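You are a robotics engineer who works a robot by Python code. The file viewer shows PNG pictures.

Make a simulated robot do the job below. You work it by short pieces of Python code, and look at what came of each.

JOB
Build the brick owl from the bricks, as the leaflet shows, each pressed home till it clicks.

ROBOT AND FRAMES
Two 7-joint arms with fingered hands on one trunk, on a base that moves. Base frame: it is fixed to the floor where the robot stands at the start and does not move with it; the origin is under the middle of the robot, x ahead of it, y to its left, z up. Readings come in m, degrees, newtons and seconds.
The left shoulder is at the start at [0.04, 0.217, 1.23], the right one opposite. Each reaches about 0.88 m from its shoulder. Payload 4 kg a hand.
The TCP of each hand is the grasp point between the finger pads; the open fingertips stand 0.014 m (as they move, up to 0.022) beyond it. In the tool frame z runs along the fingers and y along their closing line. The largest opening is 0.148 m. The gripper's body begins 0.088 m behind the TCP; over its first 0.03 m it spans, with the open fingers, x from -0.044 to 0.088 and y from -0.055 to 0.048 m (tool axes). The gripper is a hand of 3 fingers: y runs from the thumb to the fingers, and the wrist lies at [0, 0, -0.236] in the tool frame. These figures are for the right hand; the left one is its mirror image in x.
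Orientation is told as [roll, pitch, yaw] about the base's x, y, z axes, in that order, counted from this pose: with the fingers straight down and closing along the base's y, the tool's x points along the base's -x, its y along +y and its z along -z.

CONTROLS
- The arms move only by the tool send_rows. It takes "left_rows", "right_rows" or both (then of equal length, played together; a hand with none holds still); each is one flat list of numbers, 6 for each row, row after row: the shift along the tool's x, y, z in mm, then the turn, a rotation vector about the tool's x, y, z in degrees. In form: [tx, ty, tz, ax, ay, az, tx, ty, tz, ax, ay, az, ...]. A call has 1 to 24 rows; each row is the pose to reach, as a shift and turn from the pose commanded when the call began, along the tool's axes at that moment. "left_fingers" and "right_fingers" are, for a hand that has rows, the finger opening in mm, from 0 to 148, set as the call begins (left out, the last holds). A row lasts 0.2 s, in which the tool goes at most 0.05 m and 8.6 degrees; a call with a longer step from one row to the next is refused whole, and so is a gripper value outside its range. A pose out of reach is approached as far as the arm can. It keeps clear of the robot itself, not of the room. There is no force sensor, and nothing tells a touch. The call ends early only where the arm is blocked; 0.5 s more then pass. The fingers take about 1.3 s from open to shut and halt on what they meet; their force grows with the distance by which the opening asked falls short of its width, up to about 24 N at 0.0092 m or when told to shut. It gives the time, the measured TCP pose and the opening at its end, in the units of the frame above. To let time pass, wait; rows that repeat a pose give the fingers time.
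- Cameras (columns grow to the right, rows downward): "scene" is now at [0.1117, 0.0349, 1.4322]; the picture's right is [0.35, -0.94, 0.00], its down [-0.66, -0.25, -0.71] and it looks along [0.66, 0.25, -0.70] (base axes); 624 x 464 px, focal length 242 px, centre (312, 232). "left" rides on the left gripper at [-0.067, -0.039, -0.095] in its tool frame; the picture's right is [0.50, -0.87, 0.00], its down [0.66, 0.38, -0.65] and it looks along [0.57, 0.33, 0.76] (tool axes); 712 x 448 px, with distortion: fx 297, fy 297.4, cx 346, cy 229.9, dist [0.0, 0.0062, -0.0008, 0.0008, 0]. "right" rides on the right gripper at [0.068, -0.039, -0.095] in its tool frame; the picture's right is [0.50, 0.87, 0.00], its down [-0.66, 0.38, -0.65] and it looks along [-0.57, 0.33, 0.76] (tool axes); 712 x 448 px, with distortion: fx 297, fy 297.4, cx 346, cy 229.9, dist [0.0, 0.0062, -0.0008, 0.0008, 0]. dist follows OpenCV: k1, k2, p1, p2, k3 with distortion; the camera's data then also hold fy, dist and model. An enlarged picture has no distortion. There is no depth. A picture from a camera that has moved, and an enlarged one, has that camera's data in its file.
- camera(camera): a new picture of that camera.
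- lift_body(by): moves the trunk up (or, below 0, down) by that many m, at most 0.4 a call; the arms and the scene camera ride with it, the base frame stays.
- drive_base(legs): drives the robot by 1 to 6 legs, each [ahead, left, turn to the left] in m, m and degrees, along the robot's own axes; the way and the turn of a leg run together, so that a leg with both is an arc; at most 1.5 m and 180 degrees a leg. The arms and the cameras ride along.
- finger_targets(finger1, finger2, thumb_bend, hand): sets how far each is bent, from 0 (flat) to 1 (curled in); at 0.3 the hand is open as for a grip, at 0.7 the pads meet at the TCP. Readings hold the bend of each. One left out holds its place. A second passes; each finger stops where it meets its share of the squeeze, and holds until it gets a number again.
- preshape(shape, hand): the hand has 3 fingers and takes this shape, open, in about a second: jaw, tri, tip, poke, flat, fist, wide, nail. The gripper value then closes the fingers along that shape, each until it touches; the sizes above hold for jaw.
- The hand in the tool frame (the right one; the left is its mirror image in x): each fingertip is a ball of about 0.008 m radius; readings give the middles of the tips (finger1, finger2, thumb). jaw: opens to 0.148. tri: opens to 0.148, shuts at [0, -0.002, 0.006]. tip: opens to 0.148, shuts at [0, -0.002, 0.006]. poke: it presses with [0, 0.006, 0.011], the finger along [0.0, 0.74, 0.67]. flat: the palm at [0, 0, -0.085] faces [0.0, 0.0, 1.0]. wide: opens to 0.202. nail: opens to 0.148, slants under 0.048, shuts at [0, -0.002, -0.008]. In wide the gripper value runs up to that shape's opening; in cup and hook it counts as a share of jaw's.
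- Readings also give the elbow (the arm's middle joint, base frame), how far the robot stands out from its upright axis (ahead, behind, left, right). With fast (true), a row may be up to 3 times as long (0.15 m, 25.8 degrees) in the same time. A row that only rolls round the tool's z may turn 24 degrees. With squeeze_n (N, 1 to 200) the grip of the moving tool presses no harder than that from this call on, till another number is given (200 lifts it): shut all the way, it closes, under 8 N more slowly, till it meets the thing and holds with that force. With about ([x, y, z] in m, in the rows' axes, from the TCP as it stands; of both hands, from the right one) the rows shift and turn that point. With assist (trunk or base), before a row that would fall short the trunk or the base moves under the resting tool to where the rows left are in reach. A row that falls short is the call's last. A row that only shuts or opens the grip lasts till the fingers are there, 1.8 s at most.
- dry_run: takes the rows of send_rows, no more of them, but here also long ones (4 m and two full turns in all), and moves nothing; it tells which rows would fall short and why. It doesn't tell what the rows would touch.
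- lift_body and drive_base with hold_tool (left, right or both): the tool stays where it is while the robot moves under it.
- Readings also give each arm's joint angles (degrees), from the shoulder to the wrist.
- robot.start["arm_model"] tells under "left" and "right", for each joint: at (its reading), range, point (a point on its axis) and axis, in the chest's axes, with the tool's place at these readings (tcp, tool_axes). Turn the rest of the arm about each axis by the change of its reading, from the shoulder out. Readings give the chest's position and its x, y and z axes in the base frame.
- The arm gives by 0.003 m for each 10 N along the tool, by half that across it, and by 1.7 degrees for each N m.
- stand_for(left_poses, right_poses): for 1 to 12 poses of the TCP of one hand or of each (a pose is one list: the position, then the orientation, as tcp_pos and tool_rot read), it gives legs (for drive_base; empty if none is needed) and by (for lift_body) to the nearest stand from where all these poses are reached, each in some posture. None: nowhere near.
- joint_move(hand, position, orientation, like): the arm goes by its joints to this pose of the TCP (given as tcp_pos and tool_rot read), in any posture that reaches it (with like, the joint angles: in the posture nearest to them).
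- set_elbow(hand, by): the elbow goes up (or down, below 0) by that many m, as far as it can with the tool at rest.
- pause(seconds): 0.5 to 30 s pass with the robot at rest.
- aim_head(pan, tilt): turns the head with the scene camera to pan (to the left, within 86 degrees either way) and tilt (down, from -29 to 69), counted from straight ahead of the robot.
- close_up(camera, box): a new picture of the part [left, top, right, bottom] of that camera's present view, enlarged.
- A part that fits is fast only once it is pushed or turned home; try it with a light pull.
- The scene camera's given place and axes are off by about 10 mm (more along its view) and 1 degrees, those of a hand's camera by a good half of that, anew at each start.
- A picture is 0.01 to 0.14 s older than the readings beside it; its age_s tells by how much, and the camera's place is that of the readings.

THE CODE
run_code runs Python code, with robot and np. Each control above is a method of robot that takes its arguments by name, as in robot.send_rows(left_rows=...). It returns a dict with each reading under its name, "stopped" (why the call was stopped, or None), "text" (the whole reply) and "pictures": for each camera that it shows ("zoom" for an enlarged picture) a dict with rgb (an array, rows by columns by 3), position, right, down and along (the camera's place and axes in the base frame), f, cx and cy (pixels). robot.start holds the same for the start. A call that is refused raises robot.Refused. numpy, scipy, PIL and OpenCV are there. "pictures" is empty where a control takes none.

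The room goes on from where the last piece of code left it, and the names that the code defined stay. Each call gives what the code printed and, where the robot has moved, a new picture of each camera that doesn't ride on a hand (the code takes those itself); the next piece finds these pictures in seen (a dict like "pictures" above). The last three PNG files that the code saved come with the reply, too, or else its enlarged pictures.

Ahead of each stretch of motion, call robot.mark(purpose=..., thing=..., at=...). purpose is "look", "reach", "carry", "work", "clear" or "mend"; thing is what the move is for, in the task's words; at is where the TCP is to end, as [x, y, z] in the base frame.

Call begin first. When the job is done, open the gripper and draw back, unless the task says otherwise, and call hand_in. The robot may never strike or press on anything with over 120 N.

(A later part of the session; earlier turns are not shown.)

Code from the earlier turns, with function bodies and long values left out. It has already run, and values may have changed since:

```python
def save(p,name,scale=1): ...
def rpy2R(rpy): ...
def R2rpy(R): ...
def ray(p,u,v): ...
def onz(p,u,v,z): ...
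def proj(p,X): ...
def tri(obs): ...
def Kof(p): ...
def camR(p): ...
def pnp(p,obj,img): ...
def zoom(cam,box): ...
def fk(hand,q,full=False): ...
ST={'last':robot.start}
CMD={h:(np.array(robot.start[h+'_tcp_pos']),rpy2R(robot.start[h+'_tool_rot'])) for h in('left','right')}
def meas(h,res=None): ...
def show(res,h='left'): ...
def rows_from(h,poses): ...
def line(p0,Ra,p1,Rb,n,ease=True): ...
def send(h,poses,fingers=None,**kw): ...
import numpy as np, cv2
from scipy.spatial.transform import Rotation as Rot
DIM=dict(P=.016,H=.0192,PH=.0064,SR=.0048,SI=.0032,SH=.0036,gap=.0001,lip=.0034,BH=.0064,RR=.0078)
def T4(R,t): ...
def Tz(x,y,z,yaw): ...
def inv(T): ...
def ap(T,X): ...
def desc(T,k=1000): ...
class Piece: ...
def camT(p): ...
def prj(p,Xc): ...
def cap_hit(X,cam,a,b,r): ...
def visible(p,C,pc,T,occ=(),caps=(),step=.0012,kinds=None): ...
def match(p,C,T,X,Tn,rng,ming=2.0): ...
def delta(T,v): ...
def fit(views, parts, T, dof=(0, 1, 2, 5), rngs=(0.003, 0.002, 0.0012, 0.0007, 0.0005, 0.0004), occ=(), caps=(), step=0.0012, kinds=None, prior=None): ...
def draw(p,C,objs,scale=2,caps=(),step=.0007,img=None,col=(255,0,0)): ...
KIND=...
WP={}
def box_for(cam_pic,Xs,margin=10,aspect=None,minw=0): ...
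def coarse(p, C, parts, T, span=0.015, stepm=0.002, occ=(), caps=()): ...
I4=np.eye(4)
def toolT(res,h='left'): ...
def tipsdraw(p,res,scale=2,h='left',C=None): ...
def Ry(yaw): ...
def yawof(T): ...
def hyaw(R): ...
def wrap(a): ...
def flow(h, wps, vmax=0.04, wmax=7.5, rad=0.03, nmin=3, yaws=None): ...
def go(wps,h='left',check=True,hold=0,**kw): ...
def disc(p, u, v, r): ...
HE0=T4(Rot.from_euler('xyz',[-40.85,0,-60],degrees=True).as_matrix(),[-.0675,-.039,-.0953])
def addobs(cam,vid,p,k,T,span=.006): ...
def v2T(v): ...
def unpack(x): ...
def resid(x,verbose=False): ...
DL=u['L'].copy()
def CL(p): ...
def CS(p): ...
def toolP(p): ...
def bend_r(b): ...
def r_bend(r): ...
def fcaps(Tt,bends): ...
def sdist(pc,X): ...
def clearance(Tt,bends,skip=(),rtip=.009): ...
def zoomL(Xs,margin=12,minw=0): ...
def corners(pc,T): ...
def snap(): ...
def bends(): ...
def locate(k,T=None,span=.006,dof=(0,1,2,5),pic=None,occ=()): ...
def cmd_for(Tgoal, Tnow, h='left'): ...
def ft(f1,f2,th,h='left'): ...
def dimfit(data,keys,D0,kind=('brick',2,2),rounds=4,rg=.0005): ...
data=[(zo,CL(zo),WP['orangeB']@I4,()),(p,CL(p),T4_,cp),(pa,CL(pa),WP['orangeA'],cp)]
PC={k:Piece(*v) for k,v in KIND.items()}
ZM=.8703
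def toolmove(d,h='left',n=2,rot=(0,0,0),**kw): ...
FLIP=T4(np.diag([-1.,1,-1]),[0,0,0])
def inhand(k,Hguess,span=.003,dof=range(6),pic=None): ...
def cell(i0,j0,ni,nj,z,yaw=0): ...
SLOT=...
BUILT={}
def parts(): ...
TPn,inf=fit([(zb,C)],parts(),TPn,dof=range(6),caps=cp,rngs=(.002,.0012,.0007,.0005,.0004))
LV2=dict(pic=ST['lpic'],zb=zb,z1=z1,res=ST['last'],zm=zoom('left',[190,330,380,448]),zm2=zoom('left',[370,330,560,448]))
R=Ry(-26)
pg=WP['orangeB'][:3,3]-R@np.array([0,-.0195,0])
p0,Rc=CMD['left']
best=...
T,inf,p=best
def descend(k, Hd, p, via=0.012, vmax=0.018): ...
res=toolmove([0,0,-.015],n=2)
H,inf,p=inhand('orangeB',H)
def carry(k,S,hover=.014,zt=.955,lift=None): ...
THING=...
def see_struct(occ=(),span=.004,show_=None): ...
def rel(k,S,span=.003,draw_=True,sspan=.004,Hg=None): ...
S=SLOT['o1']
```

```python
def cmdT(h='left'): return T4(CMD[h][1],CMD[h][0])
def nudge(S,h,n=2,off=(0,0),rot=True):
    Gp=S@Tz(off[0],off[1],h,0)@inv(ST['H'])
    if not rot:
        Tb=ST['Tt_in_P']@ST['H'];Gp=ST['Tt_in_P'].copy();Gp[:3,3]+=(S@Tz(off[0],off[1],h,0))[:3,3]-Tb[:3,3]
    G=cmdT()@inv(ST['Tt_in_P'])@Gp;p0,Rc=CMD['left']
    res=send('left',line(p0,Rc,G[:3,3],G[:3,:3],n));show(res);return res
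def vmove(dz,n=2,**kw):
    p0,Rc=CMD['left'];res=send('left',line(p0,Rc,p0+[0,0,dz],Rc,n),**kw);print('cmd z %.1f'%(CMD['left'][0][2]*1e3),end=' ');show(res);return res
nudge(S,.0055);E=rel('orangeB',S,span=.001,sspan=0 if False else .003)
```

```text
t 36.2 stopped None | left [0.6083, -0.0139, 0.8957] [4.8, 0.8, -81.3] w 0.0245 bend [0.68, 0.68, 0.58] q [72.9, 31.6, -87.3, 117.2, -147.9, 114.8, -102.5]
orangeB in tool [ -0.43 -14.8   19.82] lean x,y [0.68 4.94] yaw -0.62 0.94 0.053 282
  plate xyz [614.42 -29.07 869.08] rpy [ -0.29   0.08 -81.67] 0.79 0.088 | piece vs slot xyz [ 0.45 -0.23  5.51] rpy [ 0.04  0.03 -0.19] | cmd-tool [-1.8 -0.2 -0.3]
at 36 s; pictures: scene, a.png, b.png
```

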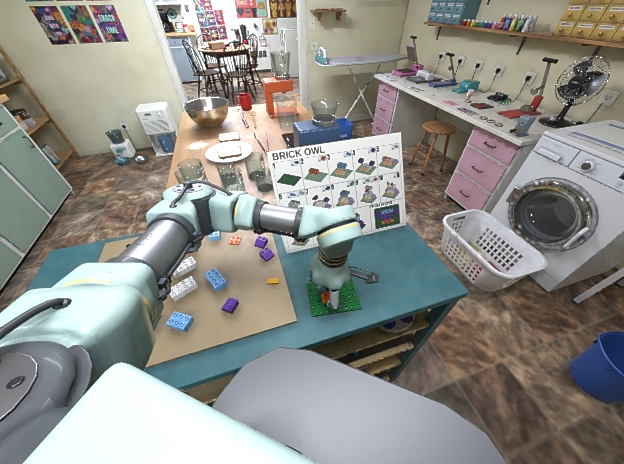

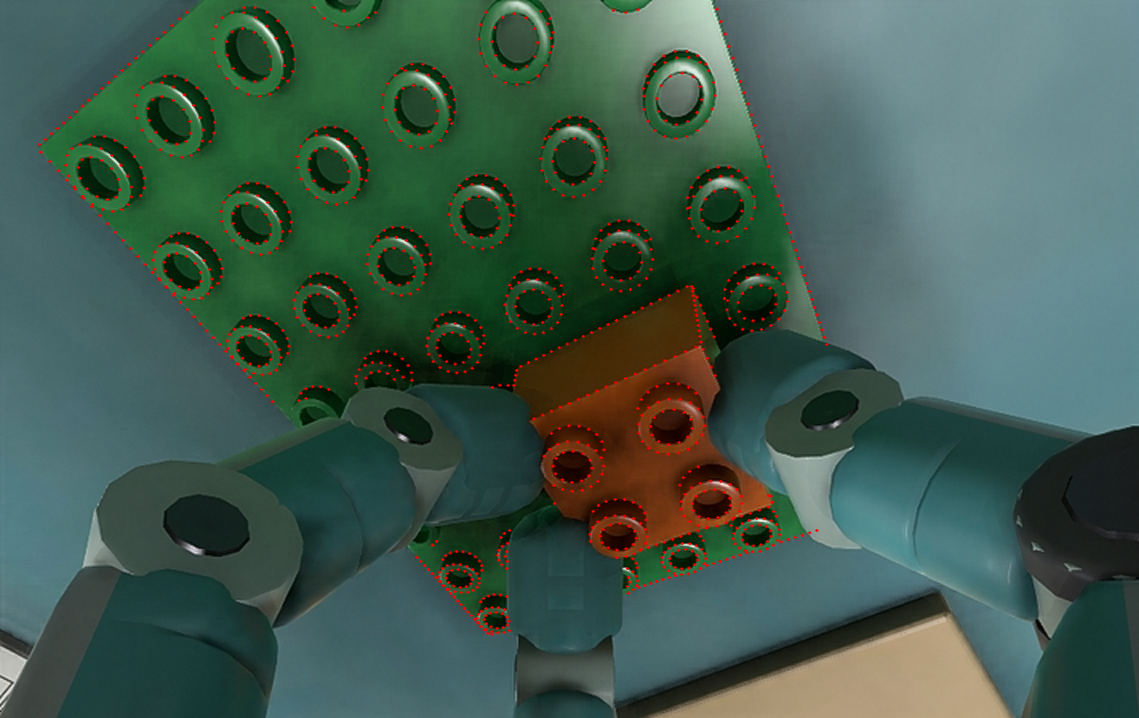

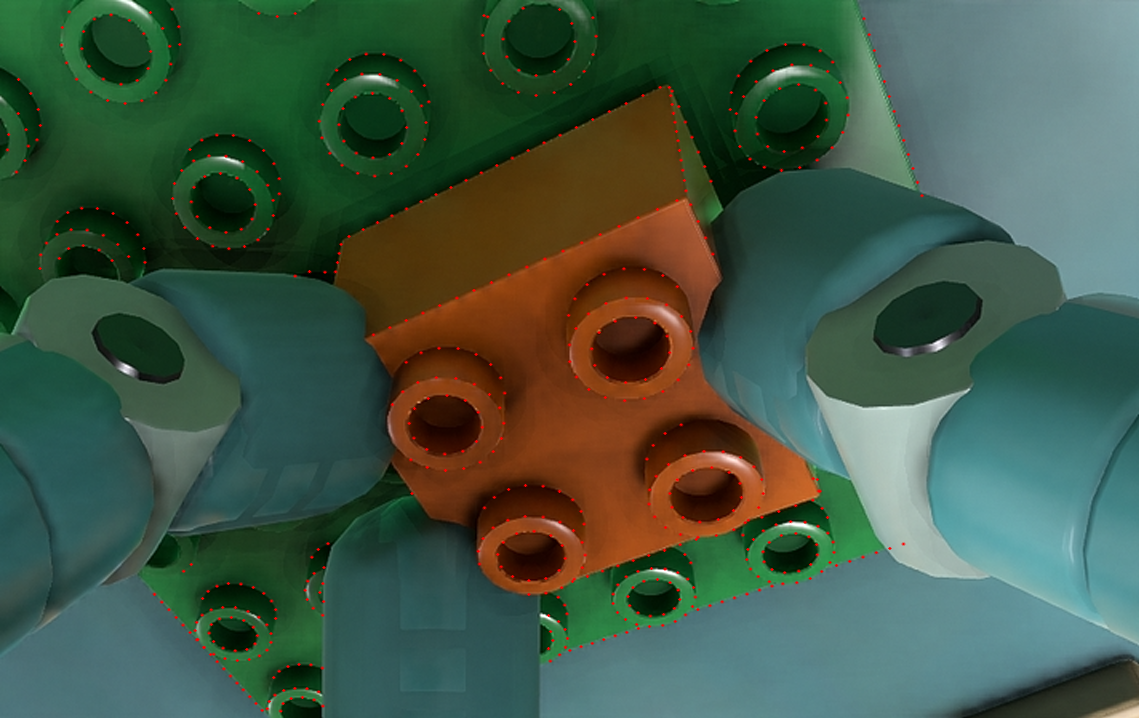

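```python
robot.mark(purpose='work',thing='orange 2x2 brick',at=[0.608,-0.014,0.888])
nudge(S,0.0,n=3,rot=False);E=rel('orangeB',S,span=.002,sspan=.004)
```

```text
t 37.0 stopped None | left [0.6077, -0.0141, 0.8932] [4.8, 0.7, -81.3] w 0.0246 bend [0.68, 0.68, 0.58] q [72.7, 31.7, -87.4, 117.1, -148.1, 114.4, -102.3]
orangeB in tool [ -0.38 -14.78  19.44] lean x,y [0.66 4.67] yaw -0.76 0.96 0.053 287
  plate xyz [613.82 -29.79 868.69] rpy [ -0.12   0.04 -81.76] 0.81 0.094 | piece vs slot xyz [ 0.09 -0.57  3.59] rpy [ 0.3  -0.03 -0.31] | cmd-tool [-0.7  0.7 -3. ]
at 37 s; pictures: scene, a.png, b.png
```

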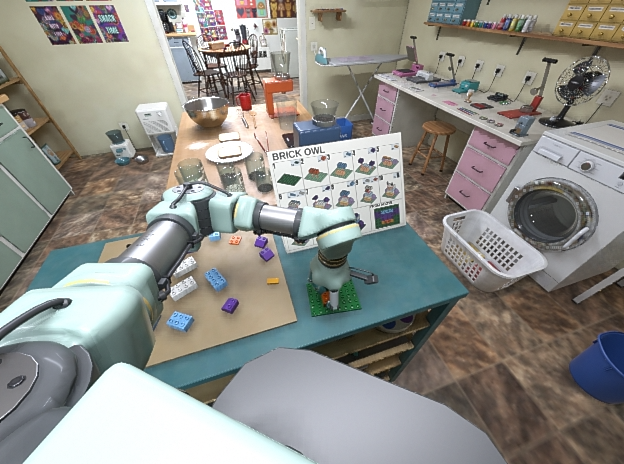

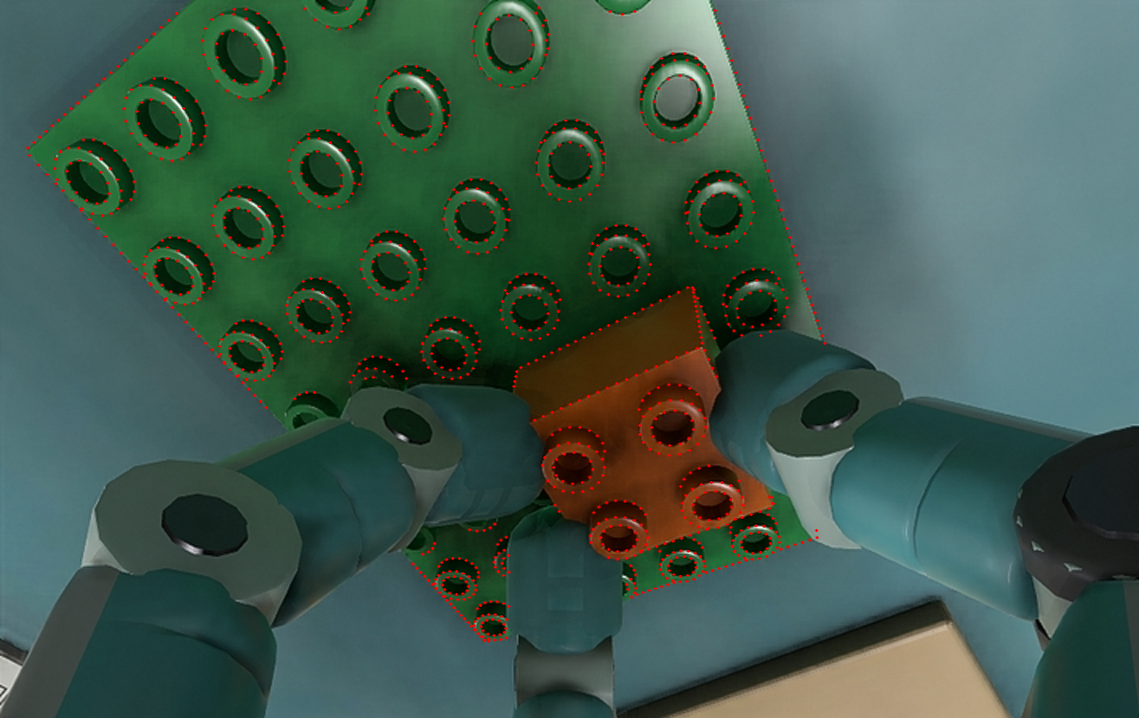

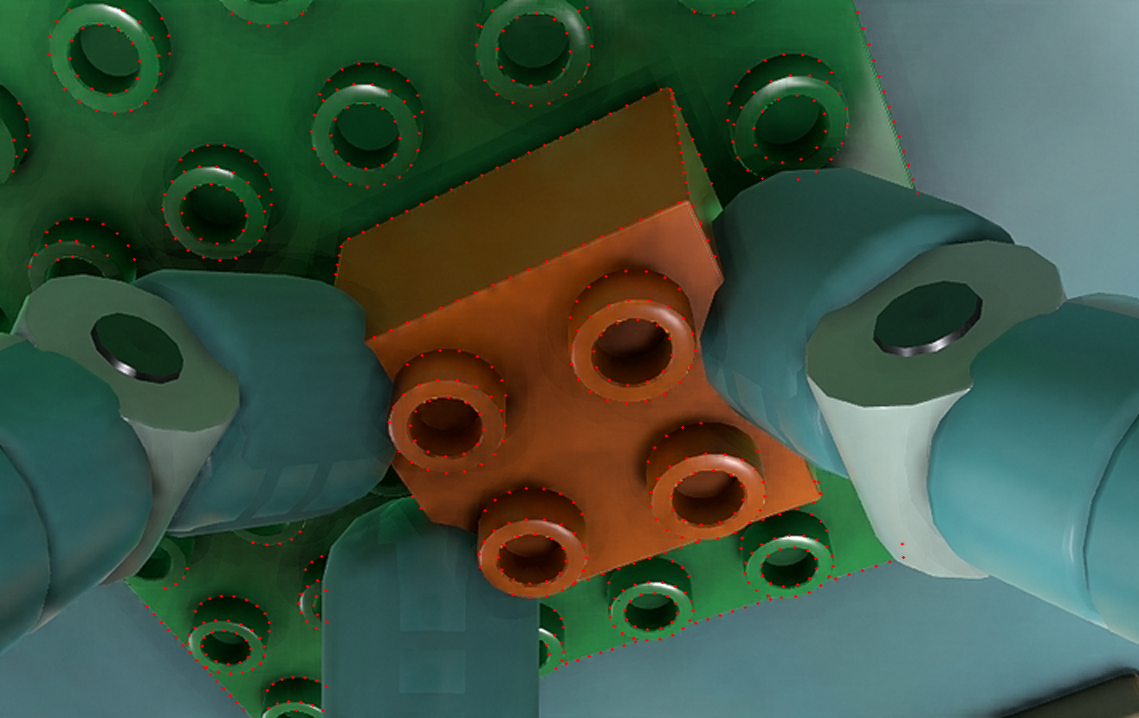

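```python
def pmove(dx,dy,dz,n=2,**kw):
    p0,Rc=CMD['left'];d=ST['TP'][:3,:3]@np.array([dx,dy,dz]);res=send('left',line(p0,Rc,p0+d,Rc,n),**kw);print('cmd z %.1f'%(CMD['left'][0][2]*1e3),end=' ');show(res);return res
pmove(0,.0005,-.004,n=3);E=rel('orangeB',S,span=.003,sspan=.004)
```

```text
cmd z 885.9 t 38.1 stopped None | left [0.6091, -0.013, 0.888] [4.6, 0.7, -81.2] w 0.0251 bend [0.67, 0.67, 0.56] q [72.1, 31.8, -87.7, 116.7, -148.3, 113.7, -102.5]
orangeB in tool [ -0.31 -12.91  14.45] lean x,y [0.91 4.76] yaw -0.09 0.96 0.051 331
  plate xyz [615.57 -29.36 868.79] rpy [ -0.21  -0.01 -81.49] 0.79 0.095 | piece vs slot xyz [-0.51  0.19  2.75] rpy [-0.07 -0.25 -0.03] | cmd-tool [-1.2 -0.1 -1.1]
at 38 s; pictures: scene, a.png, b.png
```

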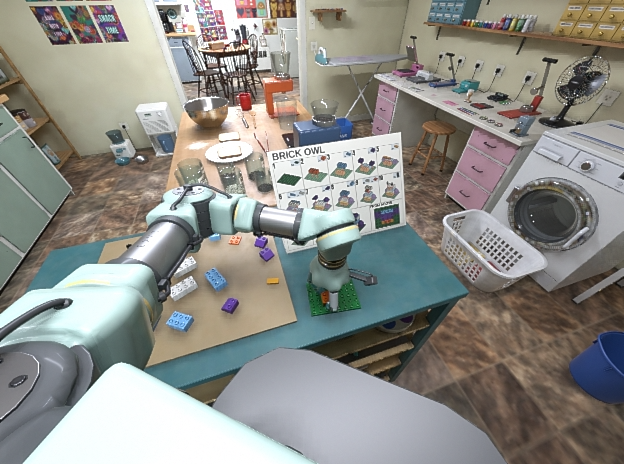

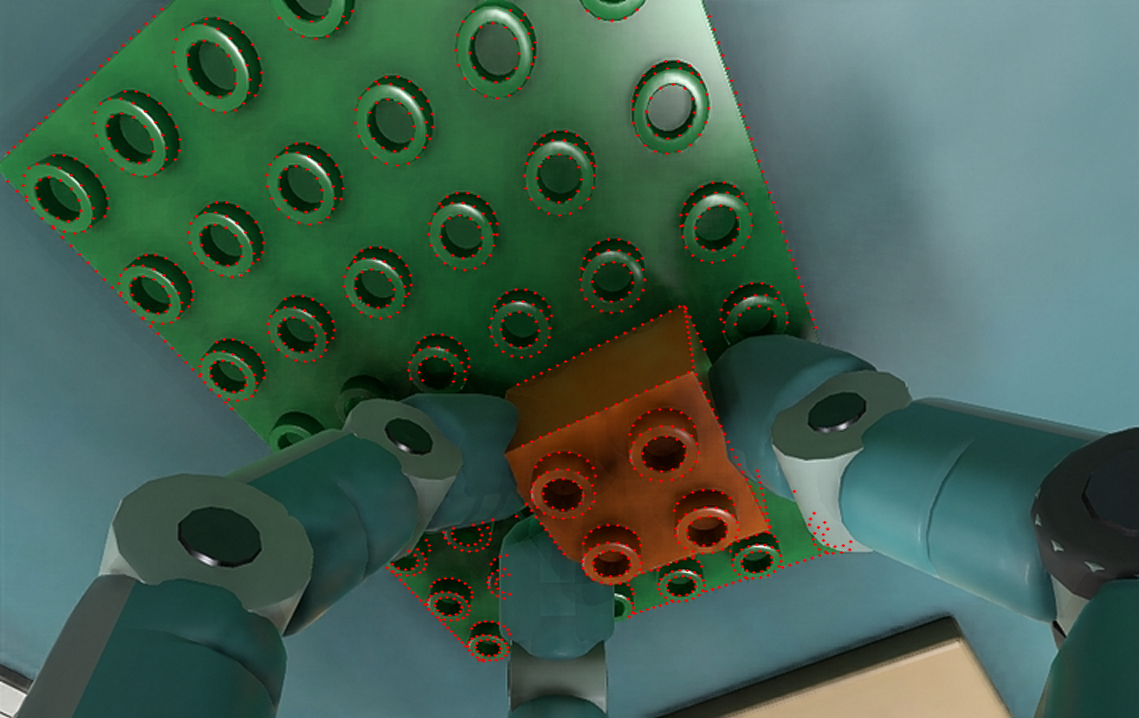

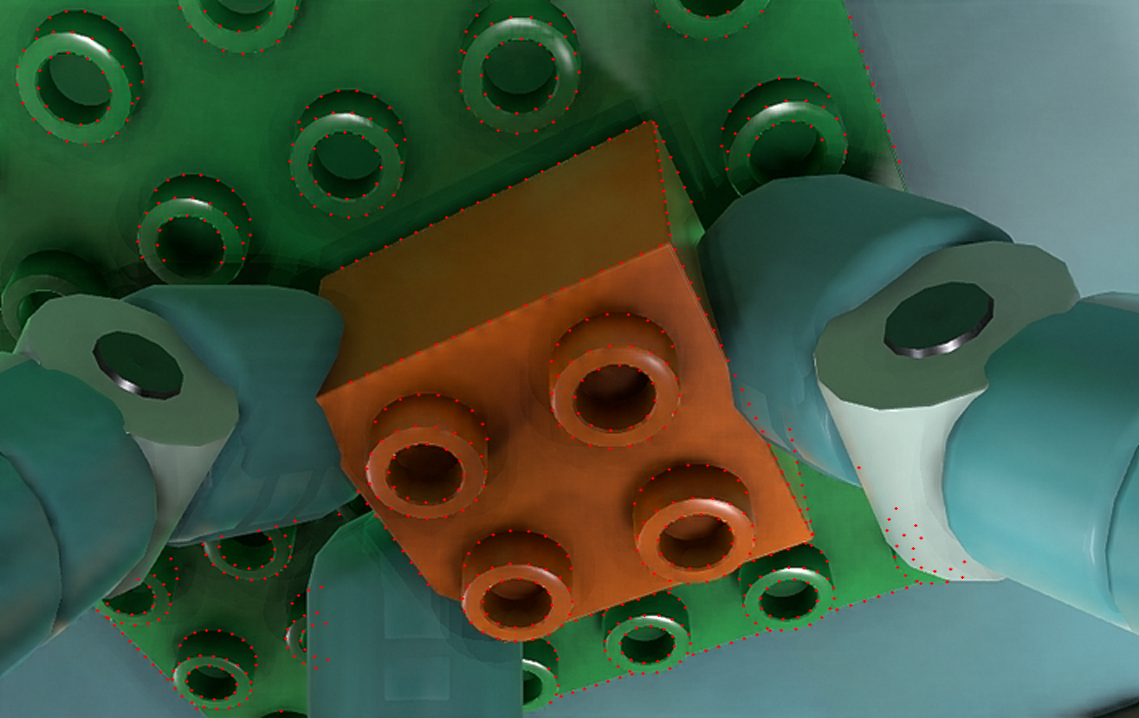

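```python
robot.mark(purpose='work',thing='orange 2x2 brick',at=[0.596,-0.016,0.903])
res=ft(.66,.66,.51)
off=CMD['left'][0]-ST['Tt'][:3,3];off[2]=-.0003;off[:2]=[-.0012,0]
c=(ST['TP']@S)[:3,3];Rl=Ry(yawof(ST['TP']));p0,Rc=CMD['left']
top=c+[0,0,.0028+.0233+.014]+off
res=go([(p0+[0,0,.022],Rc),(top+[0,0,.005],Rl)],vmax=.02,rad=.008);show(res)
res=send('left',[(top+[0,0,.005],Rl),(top+[0,0,.004],Rl),(top+[0,0,.003],Rl),(top+[0,0,.002],Rl),(top+[0,0,.001],Rl)],fingers=0);show(res);print(res['left_fingertips'])
def seat(k,S,h0=.002,span=.003,draw_=True,sspan=.003,dof=range(6)):
    snap();Tb0=ST['TP']@S@Tz(0,0,h0,0)
    T,inf2,zb=see_struct(occ=[(PC[k],Tb0)],span=sspan)
    Tb,inf,p=locate(k,T@S@Tz(0,0,h0,0),span=span,dof=dof,occ=[(pc,T@Tp) for pc,Tp in parts()[1:]]);E=inv(T@S)@Tb;tp=inv(T@S)@toolP(p)
    print('  plate',desc(T),inf2['inl'],'|',k,'vs slot',desc(E),inf['inl'],inf['n'],'| tcp vs slot',np.round(tp[:3,3]*1e3,1),'| cmd-tool',np.round((CMD['left'][0]-toolP(p)[:3,3])*1e3,1))
    if draw_:
        ob=[(pc,T@Tp) for pc,Tp in parts()]+[(PC[k],Tb)];cp=fcaps(toolP(p),bends())
        save(draw(zb,CL(zb),ob,caps=cp,step=.0015,scale=1.6),'a.png');save(draw(p,CL(p),ob,caps=cp,step=.0015,scale=1.6),'b.png')
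    ST['E']=E;ST['Tt']=toolP(p);ST['Tt_in_P']=inv(T)@toolP(p);ST['p']=p
    return E
E=seat('orangeB',S,.0027)
```

```text
t 39.2 bend [0.66, 0.66, 0.5] tips [[-12.5, 9.1, 7.4], [14.5, 8.3, 6.4], [-0.5, -43.1, 4.9]] w 0.0382 
t 40.6 stopped None | left [0.5971, -0.0154, 0.9147] [0.2, 0.0, -81.3] w 0.0372 bend [0.66, 0.66, 0.51] q [73.6, 32.6, -84.2, 117.7, -142.0, 114.7, -103.5]
t 43.9 stopped None | left [0.5966, -0.0149, 0.9116] [0.2, -0.1, -81.3] w 0.0 bend [0.71, 0.71, 0.7] q [73.3, 32.6, -84.4, 117.5, -142.2, 114.3, -103.4]
[[-0.0056, 0.0035, 0.007], [0.0039, 0.0028, 0.0056], [-0.0003, -0.0057, 0.0061]]
  plate xyz [612.04 -28.86 869.73] rpy [ -0.31   0.13 -80.72] 0.78 | orangeB vs slot xyz [-0.61  0.23  2.18] rpy [-0.84 -0.75 -0.04] 0.94 159 | tcp vs slot [-0.5  3.3 42. ] | cmd-tool [-0.9 -1.2 -2.2]
at 44 s; pictures: scene, a.png, b.png
```

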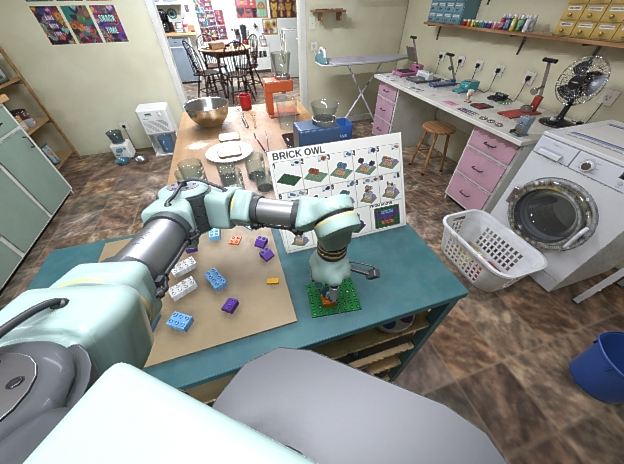

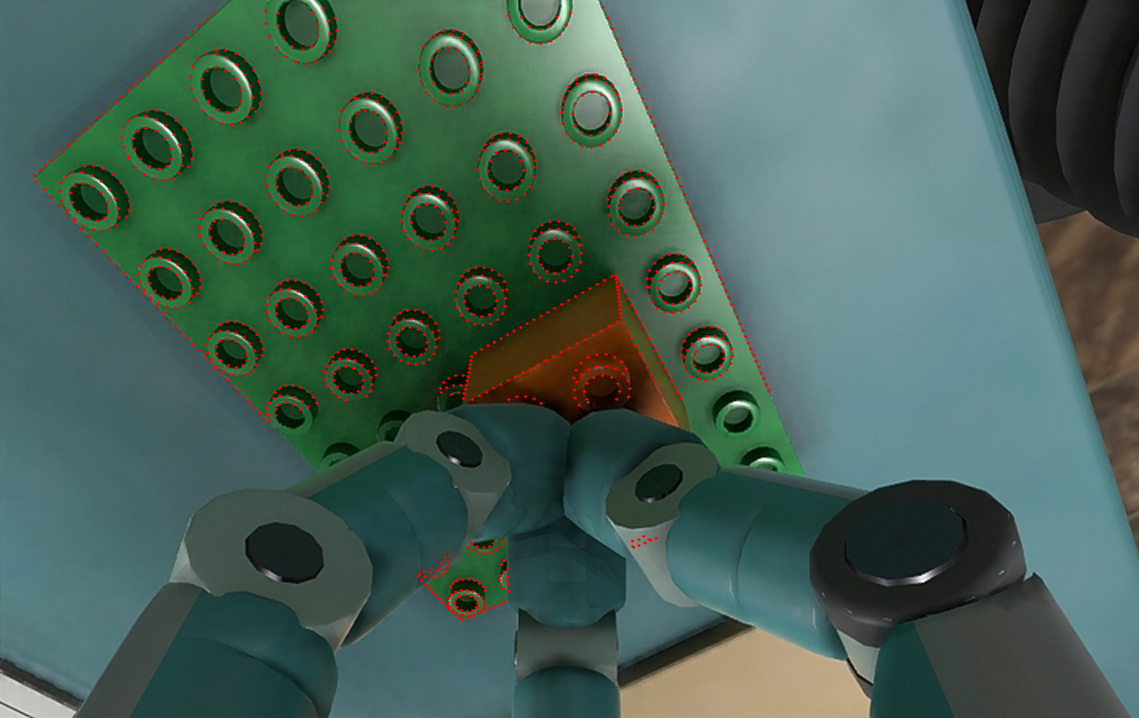

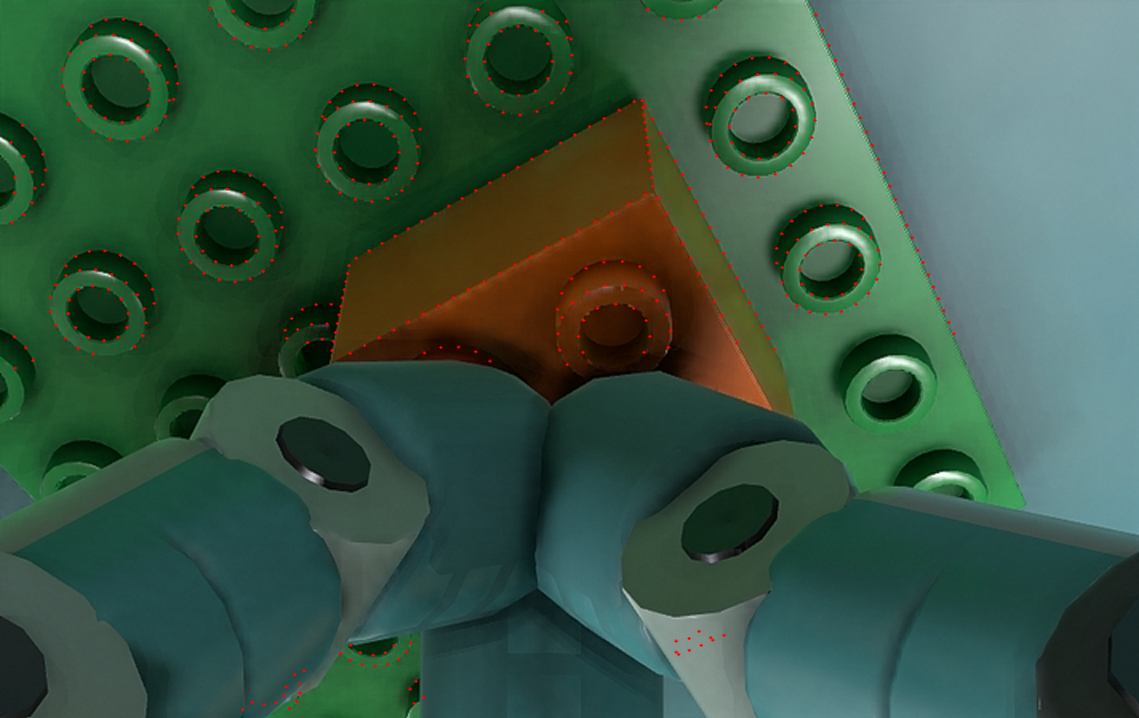

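```python
p0,Rc=CMD['left'];Rp=ST['TP'][:3,:3];c=p0+Rp@[.0003,-.0033,0]
res=send('left',[(c+[0,0,z],Rc) for z in(-.003,-.008,-.012,-.015,-.016)]);show(res);print(res['left_fingertips'])
E=seat('orangeB',S,.001)
```

```text
t 45.1 stopped None | left [0.5951, -0.0163, 0.9035] [0.5, -0.4, -81.2] w 0.0 bend [0.71, 0.71, 0.7] q [72.4, 32.3, -84.9, 117.3, -143.0, 113.3, -102.8]
[[-0.004, 0.0024, 0.0061], [0.0039, 0.0028, 0.0056], [0.0, -0.0053, 0.0052]]
  plate xyz [612.03 -29.57 868.99] rpy [ -0.29   0.11 -80.57] 0.79 | orangeB vs slot xyz [-0.63  0.31 -1.02] rpy [ 0.22  0.31 -0.11] 0.95 120 | tcp vs slot [-0.1  0.6 33.9] | cmd-tool [-1.4 -0.5 -9.4]
at 45 s; pictures: scene, a.png, b.png
```

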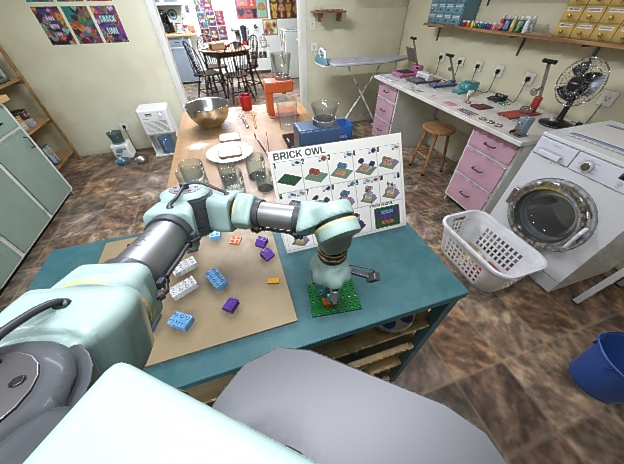

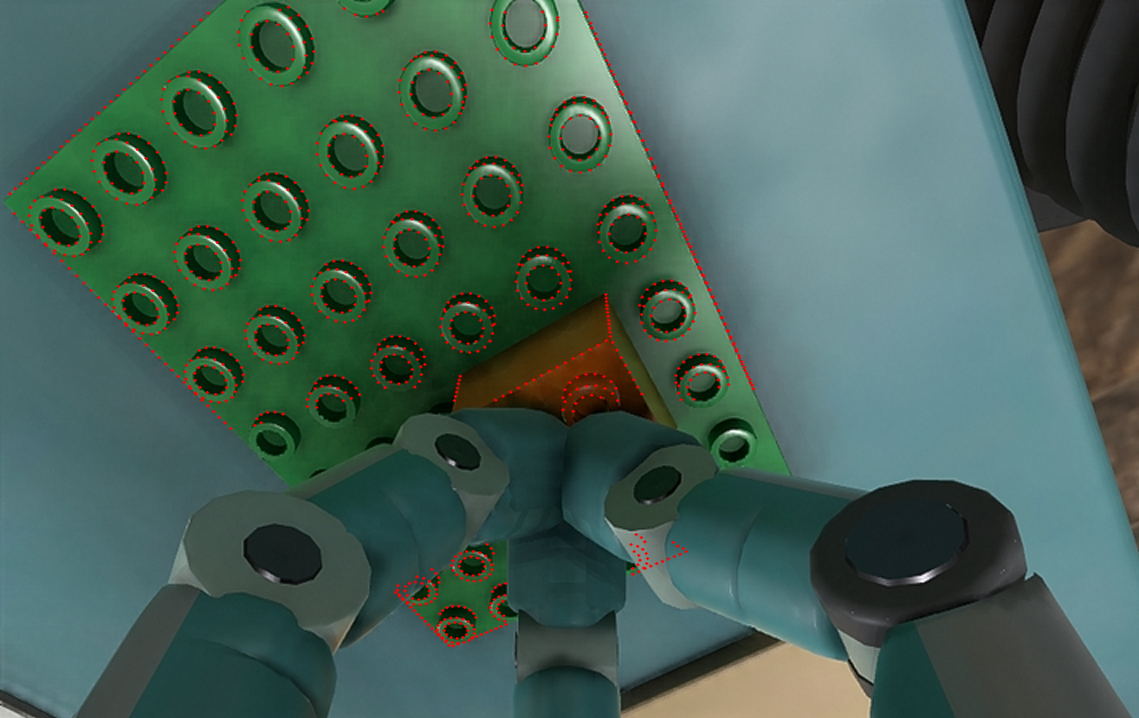

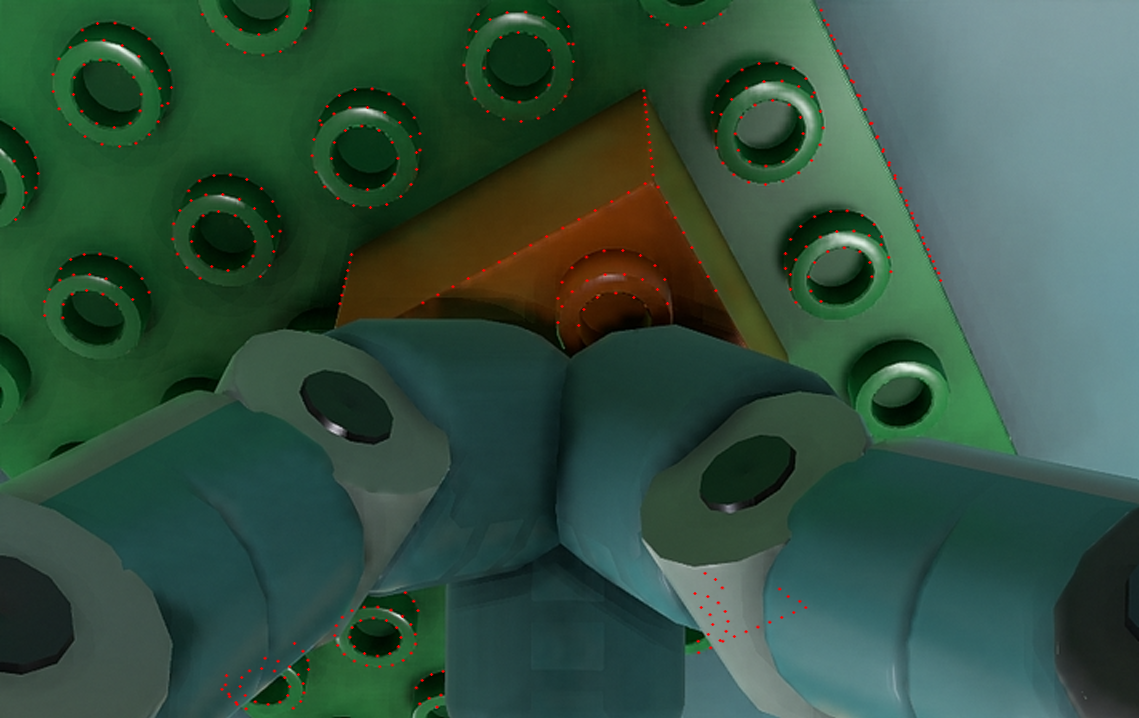

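```python
p0,Rc=CMD['left']
res=send('left',[(p0+[0,0,z],Rc) for z in(-.003,-.004,-.003,.004,.016,.028,.036,.039)]);show(res)
robot.mark(purpose='reach',thing='orange 2x2 brick',at=[0.518,0.555,0.891])
res=ft(.665,.665,.49)
E=seat('orangeB',S,0.)
zbs=[LV2['zb'],ST['zb']]
cp=fcaps(toolP(ST['zb']),bends())
blk=[(ap(ST['TP']@S,np.array([x,y,.010])),ap(ST['TP']@S,np.array([x,y,.016])),.016) for x in(-.007,.007) for y in(-.007,.007)]
D,Ts=dimfit([(LV2['zb'],CL(LV2['zb']),TPn@Tz(0,0,-.0064,0),fcaps(toolP(LV2['zb']),[.68,.68,.55])),(ST['zb'],CL(ST['zb']),ST['TPm']@Tz(0,0,-.0064,0),cp+blk)],['gap','SH','SR','SI'],DIM,kind=('base',8,6),rg=.0007,rounds=3)
for T in Ts: print(desc(T@Tz(0,0,.0064,0)))
print(desc(TPn),desc(ST['TPm']))
```

```text
t 47.1 stopped None | left [0.5937, -0.0156, 0.9332] [0.3, 0.0, -81.3] w 0.0 bend [0.71, 0.71, 0.7] q [75.8, 32.4, -83.0, 119.1, -140.5, 117.0, -103.2]
t 48.4 bend [0.67, 0.66, 0.49] tips [[-13.1, 6.1, 5.8], [13.8, 8.4, 6.2], [-0.1, -46.6, 6.7]] w 0.04 
  plate xyz [611.85 -30.34 870.19] rpy [ -0.52   0.07 -80.64] 0.79 | orangeB vs slot xyz [-0.59  0.26 -1.18] rpy [ 0.16  0.12 -0.09] 0.89 330 | tcp vs slot [-0.8 -0.8 63. ] | cmd-tool [-0.2 -0.3 -0.7]
{'gap': np.float64(0.1), 'SH': np.float64(4.42), 'SR': np.float64(4.59), 'SI': np.float64(3.01)} {np.str_('top'): [-0.42, -0.0, 0.22], np.str_('side'): [-0.02, 0.09, 0.19], np.str_('so'): [-0.21, 0.0, 0.19], np.str_('sb'): [-0.18, -0.01, 0.13], np.str_('si'): [-0.28, -0.01, 0.11], np.str_('bot'): [-0.17, 0.51, 0.64]}
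xyz [613.81 -29.34 868.79] rpy [ -0.27   0.03 -81.7 ]
xyz [611.78 -30.37 870.  ] rpy [ -0.46   0.03 -80.66]
xyz [613.8  -29.34 869.12] rpy [ -0.39  -0.07 -81.7 ] xyz [611.85 -30.34 870.19] rpy [ -0.52   0.07 -80.64]
at 48 s; pictures: scene, a.png, b.png
```

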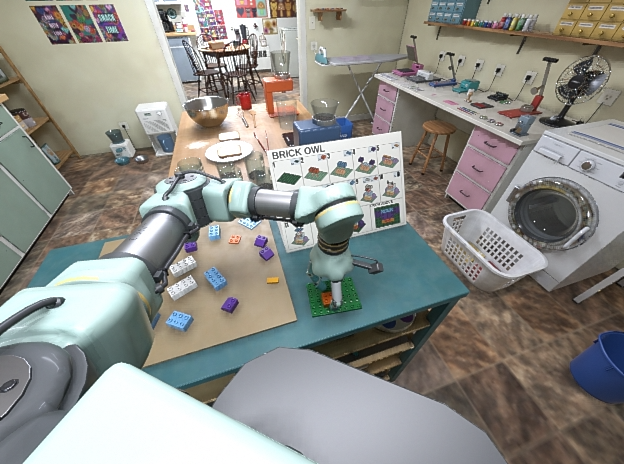

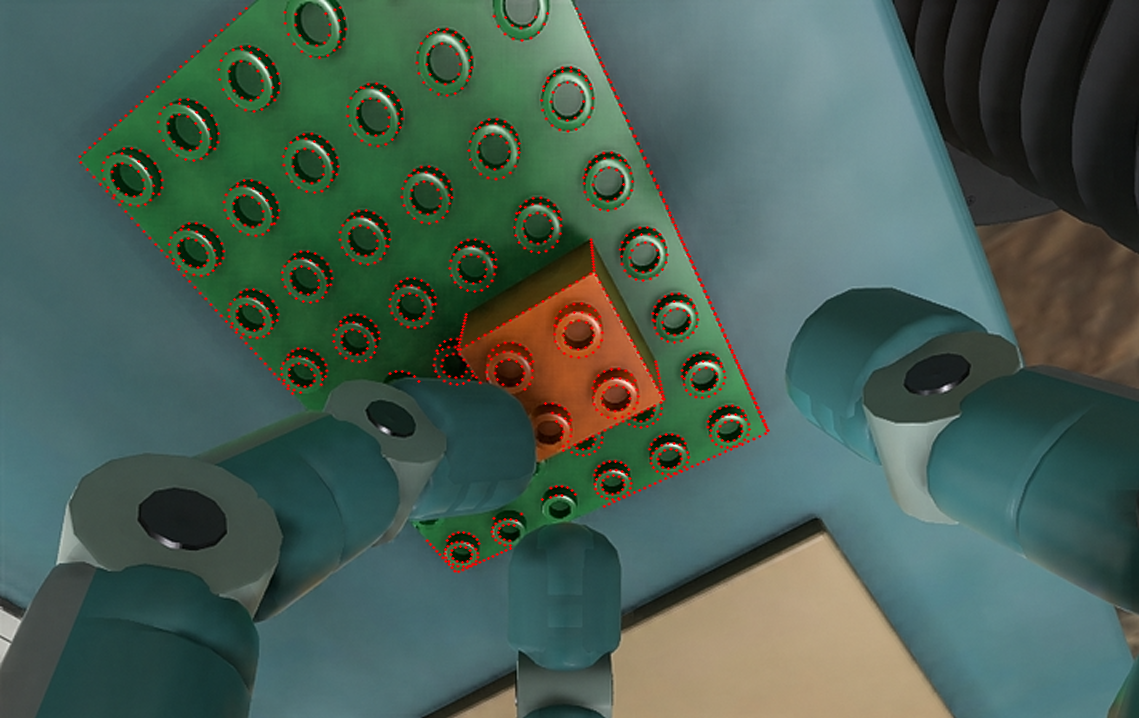

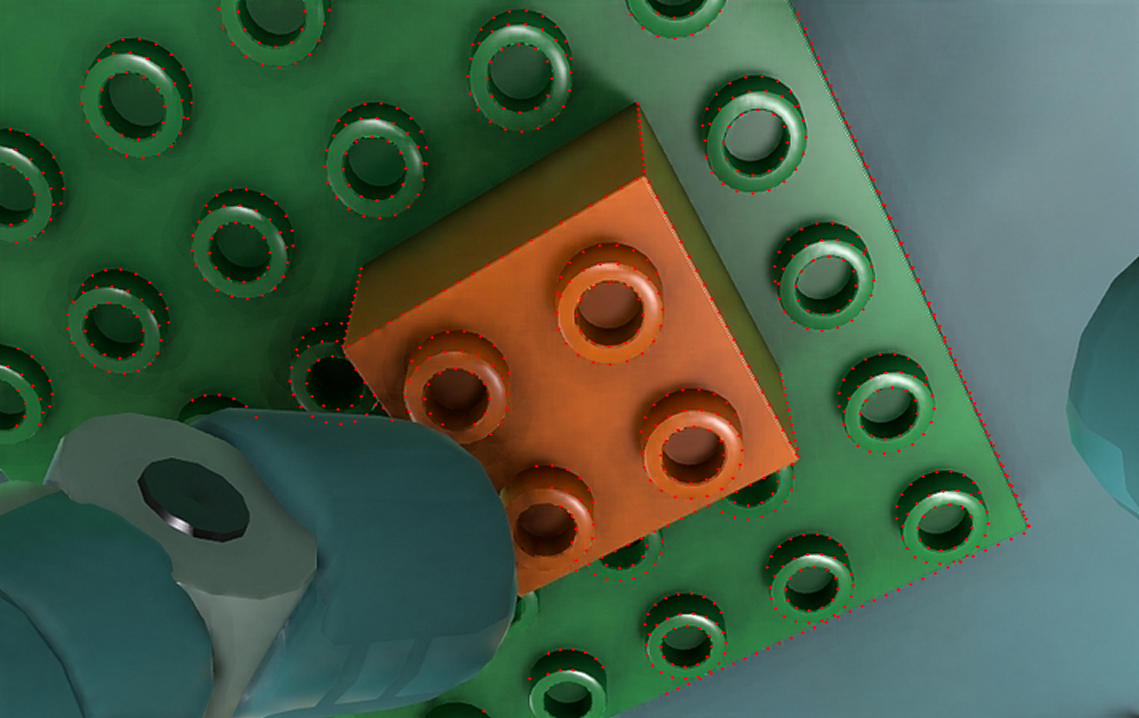

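```python
D1=dict(DIM);D1['gap']=.00017
D,Ts=dimfit(data,['gap','H','SH','SR','SI'],D1,rounds=4)
for T in Ts: print(desc(T))
p=ST['p'];cp=fcaps(toolP(p),bends())
D2,Ts2=dimfit([(LV2['zb'],CL(LV2['zb']),TPn@Tz(0,0,-.0064,0),fcaps(toolP(LV2['zb']),[.68,.68,.55])),(ST['zb'],CL(ST['zb']),ST['TPm']@Tz(0,0,-.0064,0),cp+blk),(p,CL(p),ST['TPm']@Tz(0,0,-.0064,0),cp+blk)],['gap','SH','SR','SI'],D1,kind=('base',8,6),rg=.0007,rounds=4)
for T in Ts2: print(desc(T@Tz(0,0,.0064,0)))
pcb=Piece('brick',2,2,D=D);Tb,inf=fit([(p,CL(p))],[(pcb,I4)],ST['TPm']@S@ST['E'],dof=range(6),caps=cp,rngs=(.0006,.0004,.0004));print(inf)
for T in Ts2[1:]: print(desc(inv(T@Tz(0,0,.0064,0)@S)@Tb))
```

```text
{'gap': np.float64(0.26), 'H': np.float64(18.8), 'SH': np.float64(4.21), 'SR': np.float64(4.61), 'SI': np.float64(2.94)} {np.str_('top'): [-0.04, -0.0, 0.05], np.str_('so'): [-0.06, 0.01, 0.07], np.str_('bot'): [-0.03, -0.0, 0.03], np.str_('sb'): [-0.13, -0.04, 0.09], np.str_('si'): [-0.05, 0.0, 0.04], np.str_('side'): [-0.05, 0.04, 0.1]}
xyz [563.34 475.81 871.8 ] rpy [ -0.15   0.02 -24.62]
xyz [562.51 475.27 871.86] rpy [ -0.36   0.06 -24.76]
xyz [515.65 536.17 871.58] rpy [ -0.3    0.01 -10.18]
{'gap': np.float64(0.4), 'SH': np.float64(4.24), 'SR': np.float64(4.62), 'SI': np.float64(3.01)} {np.str_('top'): [-0.21, 0.01, 0.12], np.str_('side'): [-0.38, -0.22, -0.19], np.str_('so'): [-0.17, 0.03, 0.22], np.str_('sb'): [-0.15, -0.04, 0.05], np.str_('si'): [-0.23, -0.0, 0.11], np.str_('bot'): [-0.21, 0.13, 0.22]}
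xyz [613.8  -29.36 869.01] rpy [ -0.19   0.05 -81.71]
xyz [611.79 -30.37 870.22] rpy [ -0.35   0.06 -80.7 ]
xyz [611.77 -30.41 870.26] rpy [ -0.29   0.06 -80.69]
{'n': 326, 'inl': 0.97, 'med': 0.042, 'sd': array([0.02, 0.03, 0.08, 1.19, 1.06, 0.82])}
xyz [ 0.03 -0.06  0.46] rpy [-0.11  0.04 -0.  ]
xyz [-0.   -0.02  0.44] rpy [-0.17  0.04 -0.01]
at 48 s; pictures: none, as the robot has not moved
```

```python
DIM.update(gap=.00026,SH=.00422,SR=.00462,SI=.00296,RR=.00775)
def mk(kind,nx,ny,**kw):
    D=dict(DIM);D.update(kw);pc=Piece(kind,nx,ny,D=D);z0=.0004
    f=lambda q:(q[0],q[1],max(q[2],z0))
    pc.segs=[(f(a),f(b),k) for a,b,k in pc.segs];pc.circ=[(x,y,max(z,z0),r,k) for x,y,z,r,k in pc.circ];return pc
PC={k:mk(*v) for k,v in KIND.items()};PC['base']=mk('base',8,6,gap=.00036,BH=.0052)
ZM=.8714;BUILT['orangeB']=S.copy();WP.pop('base',None)
for k in WP: WP[k][2,3]=ZM
WP['orangeA']=Tz(.5156,.5362,ZM,-10.2)
def Hof(alpha,W,hc,lean,yface,xoff=0.):
    R=Rot.from_euler('x',lean,degrees=True).as_matrix()@FLIP[:3,:3]
    t=np.array([0,yface,.006])-R@np.array([xoff,W/2,hc])
    return T4(R,t)@Tz(0,0,0,90-alpha)
def tb(r): return .3+(82-r*1e3)/181
def hover_pick(k,Hd,up=.033,zt=.95,first=None,wp=None):
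    G=WP[k]@inv(Hd);p0,Rc=CMD['left'];Rg=G[:3,:3];pg=G[:3,3]+[-.001,0,-.0003]
    print('hand yaw',round(hyaw(Rg),1),clearance(G,bends(),rtip=.008))
    robot.mark(purpose='reach',thing=THING[k],at=[float(x) for x in G[:3,3]])
    d=pg-p0;d[2]=0;d/=np.linalg.norm(d);z0=max(zt,p0[2]+.004)
    res=go([(np.r_[(p0+d*.025)[:2],z0],Rc)]+(wp or [])+[(np.r_[(pg-d*.015)[:2],zt],Rg),(pg+[0,0,up],Rg)]);show(res)
    snap();return find(k)
def find(k,span=.006,yaws=(0,)):
    best=None;p=zoomL(corners(PC[k],WP[k]),28)
    for dy in yaws:
        T,inf,p=locate(k,WP[k]@Tz(0,0,0,dy),span=span,pic=p,occ=[(PC[q],WP[q]) for q in WP if q!=k and np.linalg.norm(WP[q][:2,3]-WP[k][:2,3])<.08])
        if best is None or inf['inl']>best[1]['inl']: best=(T,inf)
    T,inf=best;print(k,desc(T),inf['inl'],inf['med'],inf['n'],'moved',np.round((T[:3,3]-WP[k][:3,3])*1e3,1),'cmd-tool',np.round((CMD['left'][0]-toolP(p)[:3,3])*1e3,1))
    save(draw(p,CL(p),[(PC[k],T)],step=.001,scale=1.3,caps=fcaps(toolP(p),bends())),'a.png')
    if inf['inl']<.7: raise RuntimeError('poor fit')
    WP[k]=T;return p
def descend(k,Hd,p,vmax=.018):
    G=WP[k]@inv(Hd);print('clear',clearance(G,bends(),rtip=.008));Gc=cmdT()@inv(toolP(p))@G;pc_,Rc_=Gc[:3,3],G[:3,:3]
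    pc_=CMD['left'][0]+G[:3,3]-toolP(p)[:3,3]
    res=go([(pc_+[0,0,(CMD['left'][0][2]-pc_[2])*.65],Rc_),(pc_,Rc_)],vmax=vmax,rad=.008);show(res);return res
def grip(k,Hd,f,th,push=.005):
    res=ft(f,f,th);snap();Hg=T4(np.eye(3),[0,push,0])@Hd
    H,inf,p=inhand(k,Hg,span=.004);ST['H']=H
    save(draw(p,CL(p),[(PC[k],toolP(p)@H)],step=.001,scale=1.3,caps=fcaps(toolP(p),bends())),'b.png');return H
k='orangeA';Hd=Hof(90,.0316,.0145,5,-.002)
p=hover_pick(k,Hd);descend(k,Hd,p);H=grip(k,Hd,.68,.585)
```

```text
hand yaw -10.2 {'orangeA': np.float64(0.8)}
t 53.1 stopped None | left [0.5188, 0.5532, 0.9257] [5.1, 0.0, -10.1] w 0.0403 bend [0.67, 0.66, 0.49] q [64.0, 121.0, -94.2, 117.7, -116.0, 72.0, -99.1]
orangeA xyz [514.83 534.9  871.86] rpy [  0.     0.   -10.11] 0.96 0.044 385 moved [-0.8 -1.3  0.5] cmd-tool [-0.5  0.5  1. ]
clear {'orangeA': np.float64(0.8)}
t 54.4 stopped None | left [0.5164, 0.5528, 0.8938] [5.1, 0.0, -10.1] w 0.0403 bend [0.67, 0.66, 0.49] q [66.5, 118.6, -101.0, 116.4, -118.6, 67.8, -95.5]
t 56.6 bend [0.67, 0.67, 0.58] tips [[-10.3, 7.5, 7.1], [11.6, 8.4, 6.1], [0.1, -32.5, 5.8]] w 0.0261 
orangeA in tool [ -1.08 -13.33  19.18] lean x,y [0.12 5.14] yaw 0.47 0.97 0.033 295
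at 57 s; pictures: scene, a.png, b.png
```

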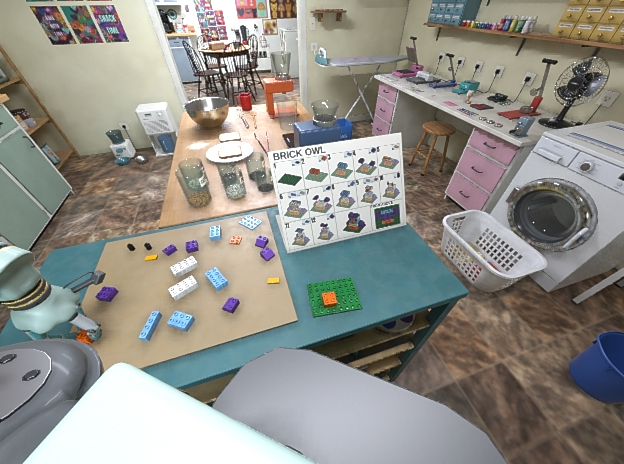

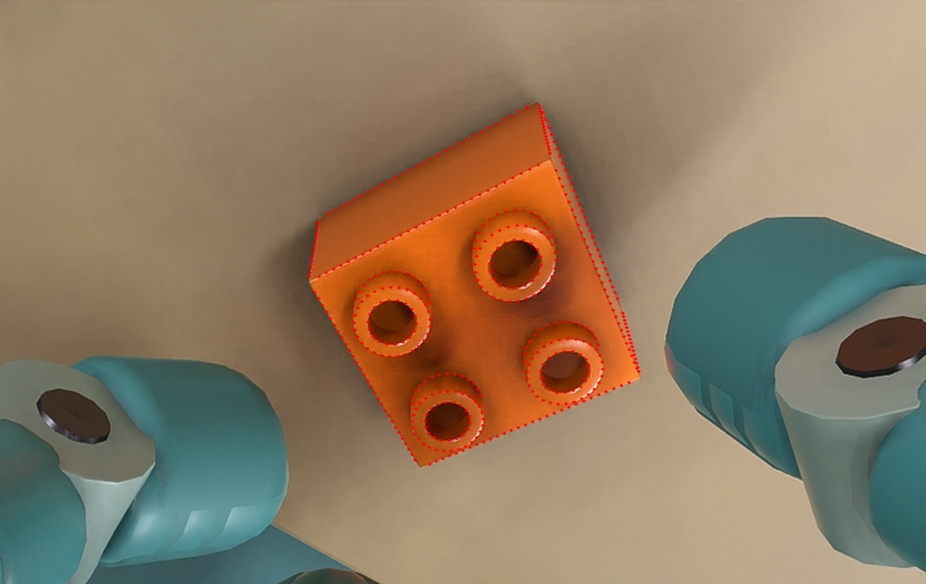

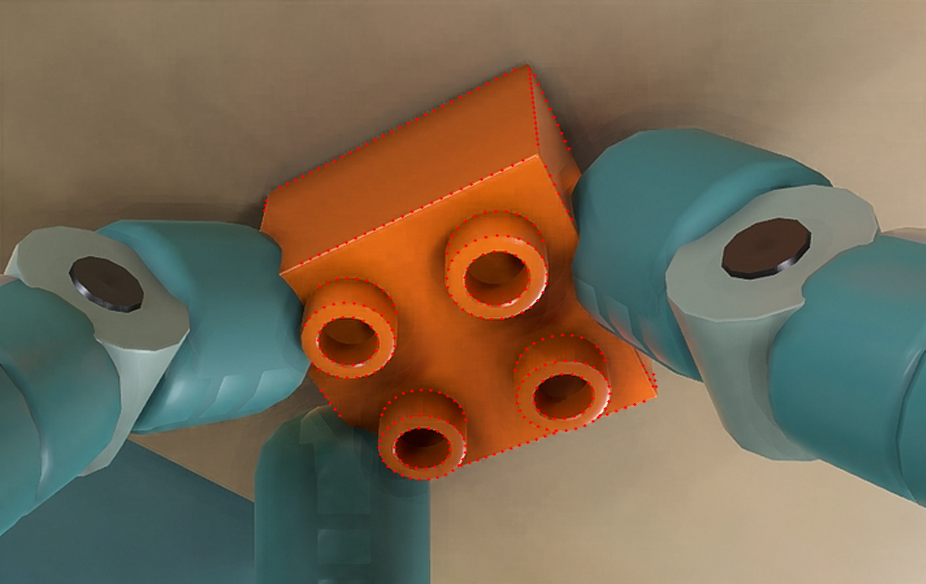

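```python
print(ST['last']['left_elbow'])
def carry(k,S,hover=.011,zt=.955,off=(0,0),wp=None):
    WP.pop(k,None)
    G=ST['TP']@Tz(off[0],off[1],0,0)@S@Tz(0,0,hover,0)@inv(ST['H']);p0,Rc=CMD['left'];Rg=G[:3,:3];pg=G[:3,3]+[-.001,0,-.0003]
    robot.mark(purpose='carry',thing=THING[k],at=[float(x) for x in G[:3,3]-[0,0,hover]])
    z1=max(zt,pg[2]+.035)
    res=go([([p0[0],p0[1],min(zt,.955)],Rc)]+(wp or [])+[([pg[0],pg[1],z1],Rg),(pg,Rg)],rad=.025);show(res);print('elbow',res['left_elbow']);return res
S=SLOT['o2'];carry(k,S,off=(.004,0));E=rel(k,S)
```

```text
[0.2854, 0.5815, 1.2859]
left hand would fall short: row 9, 10, 11 (row 9: joint 4 at its end (1 is at the shoulder); short by 0.02 m and 2.0 degrees; another posture of the arm reaches the last pose; with assist the robot looks for a place from which the rows are in reach)
left fingertips at the last pose, as now bent (base frame): [[0.62, -0.059, 0.896], [0.617, -0.037, 0.896], [0.579, -0.054, 0.893]]
Traceback (most recent call last):
  File "code38", line 9, in <module>
    S=SLOT['o2'];carry(k,S,off=(.004,0));E=rel(k,S)
                 ~~~~~^^^^^^^^^^^^^^^^^^
  File "code38", line 8, in carry
    res=go([([p0[0],p0[1],min(zt,.955)],Rc)]+(wp or [])+[([pg[0],pg[1],z1],Rg),(pg,Rg)],rad=.025);show(res);print('elbow',res['left_elbow']);return res
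  File "code15", line 33, in go
    if 'every row is in reach' not in t: print(t); raise RuntimeError('not in reach')
                                                   ^^^^^^^^^^^^^^^^^^^^^^^^^^^^^^^^^^
RuntimeError: not in reach
at 57 s; pictures: scene
```

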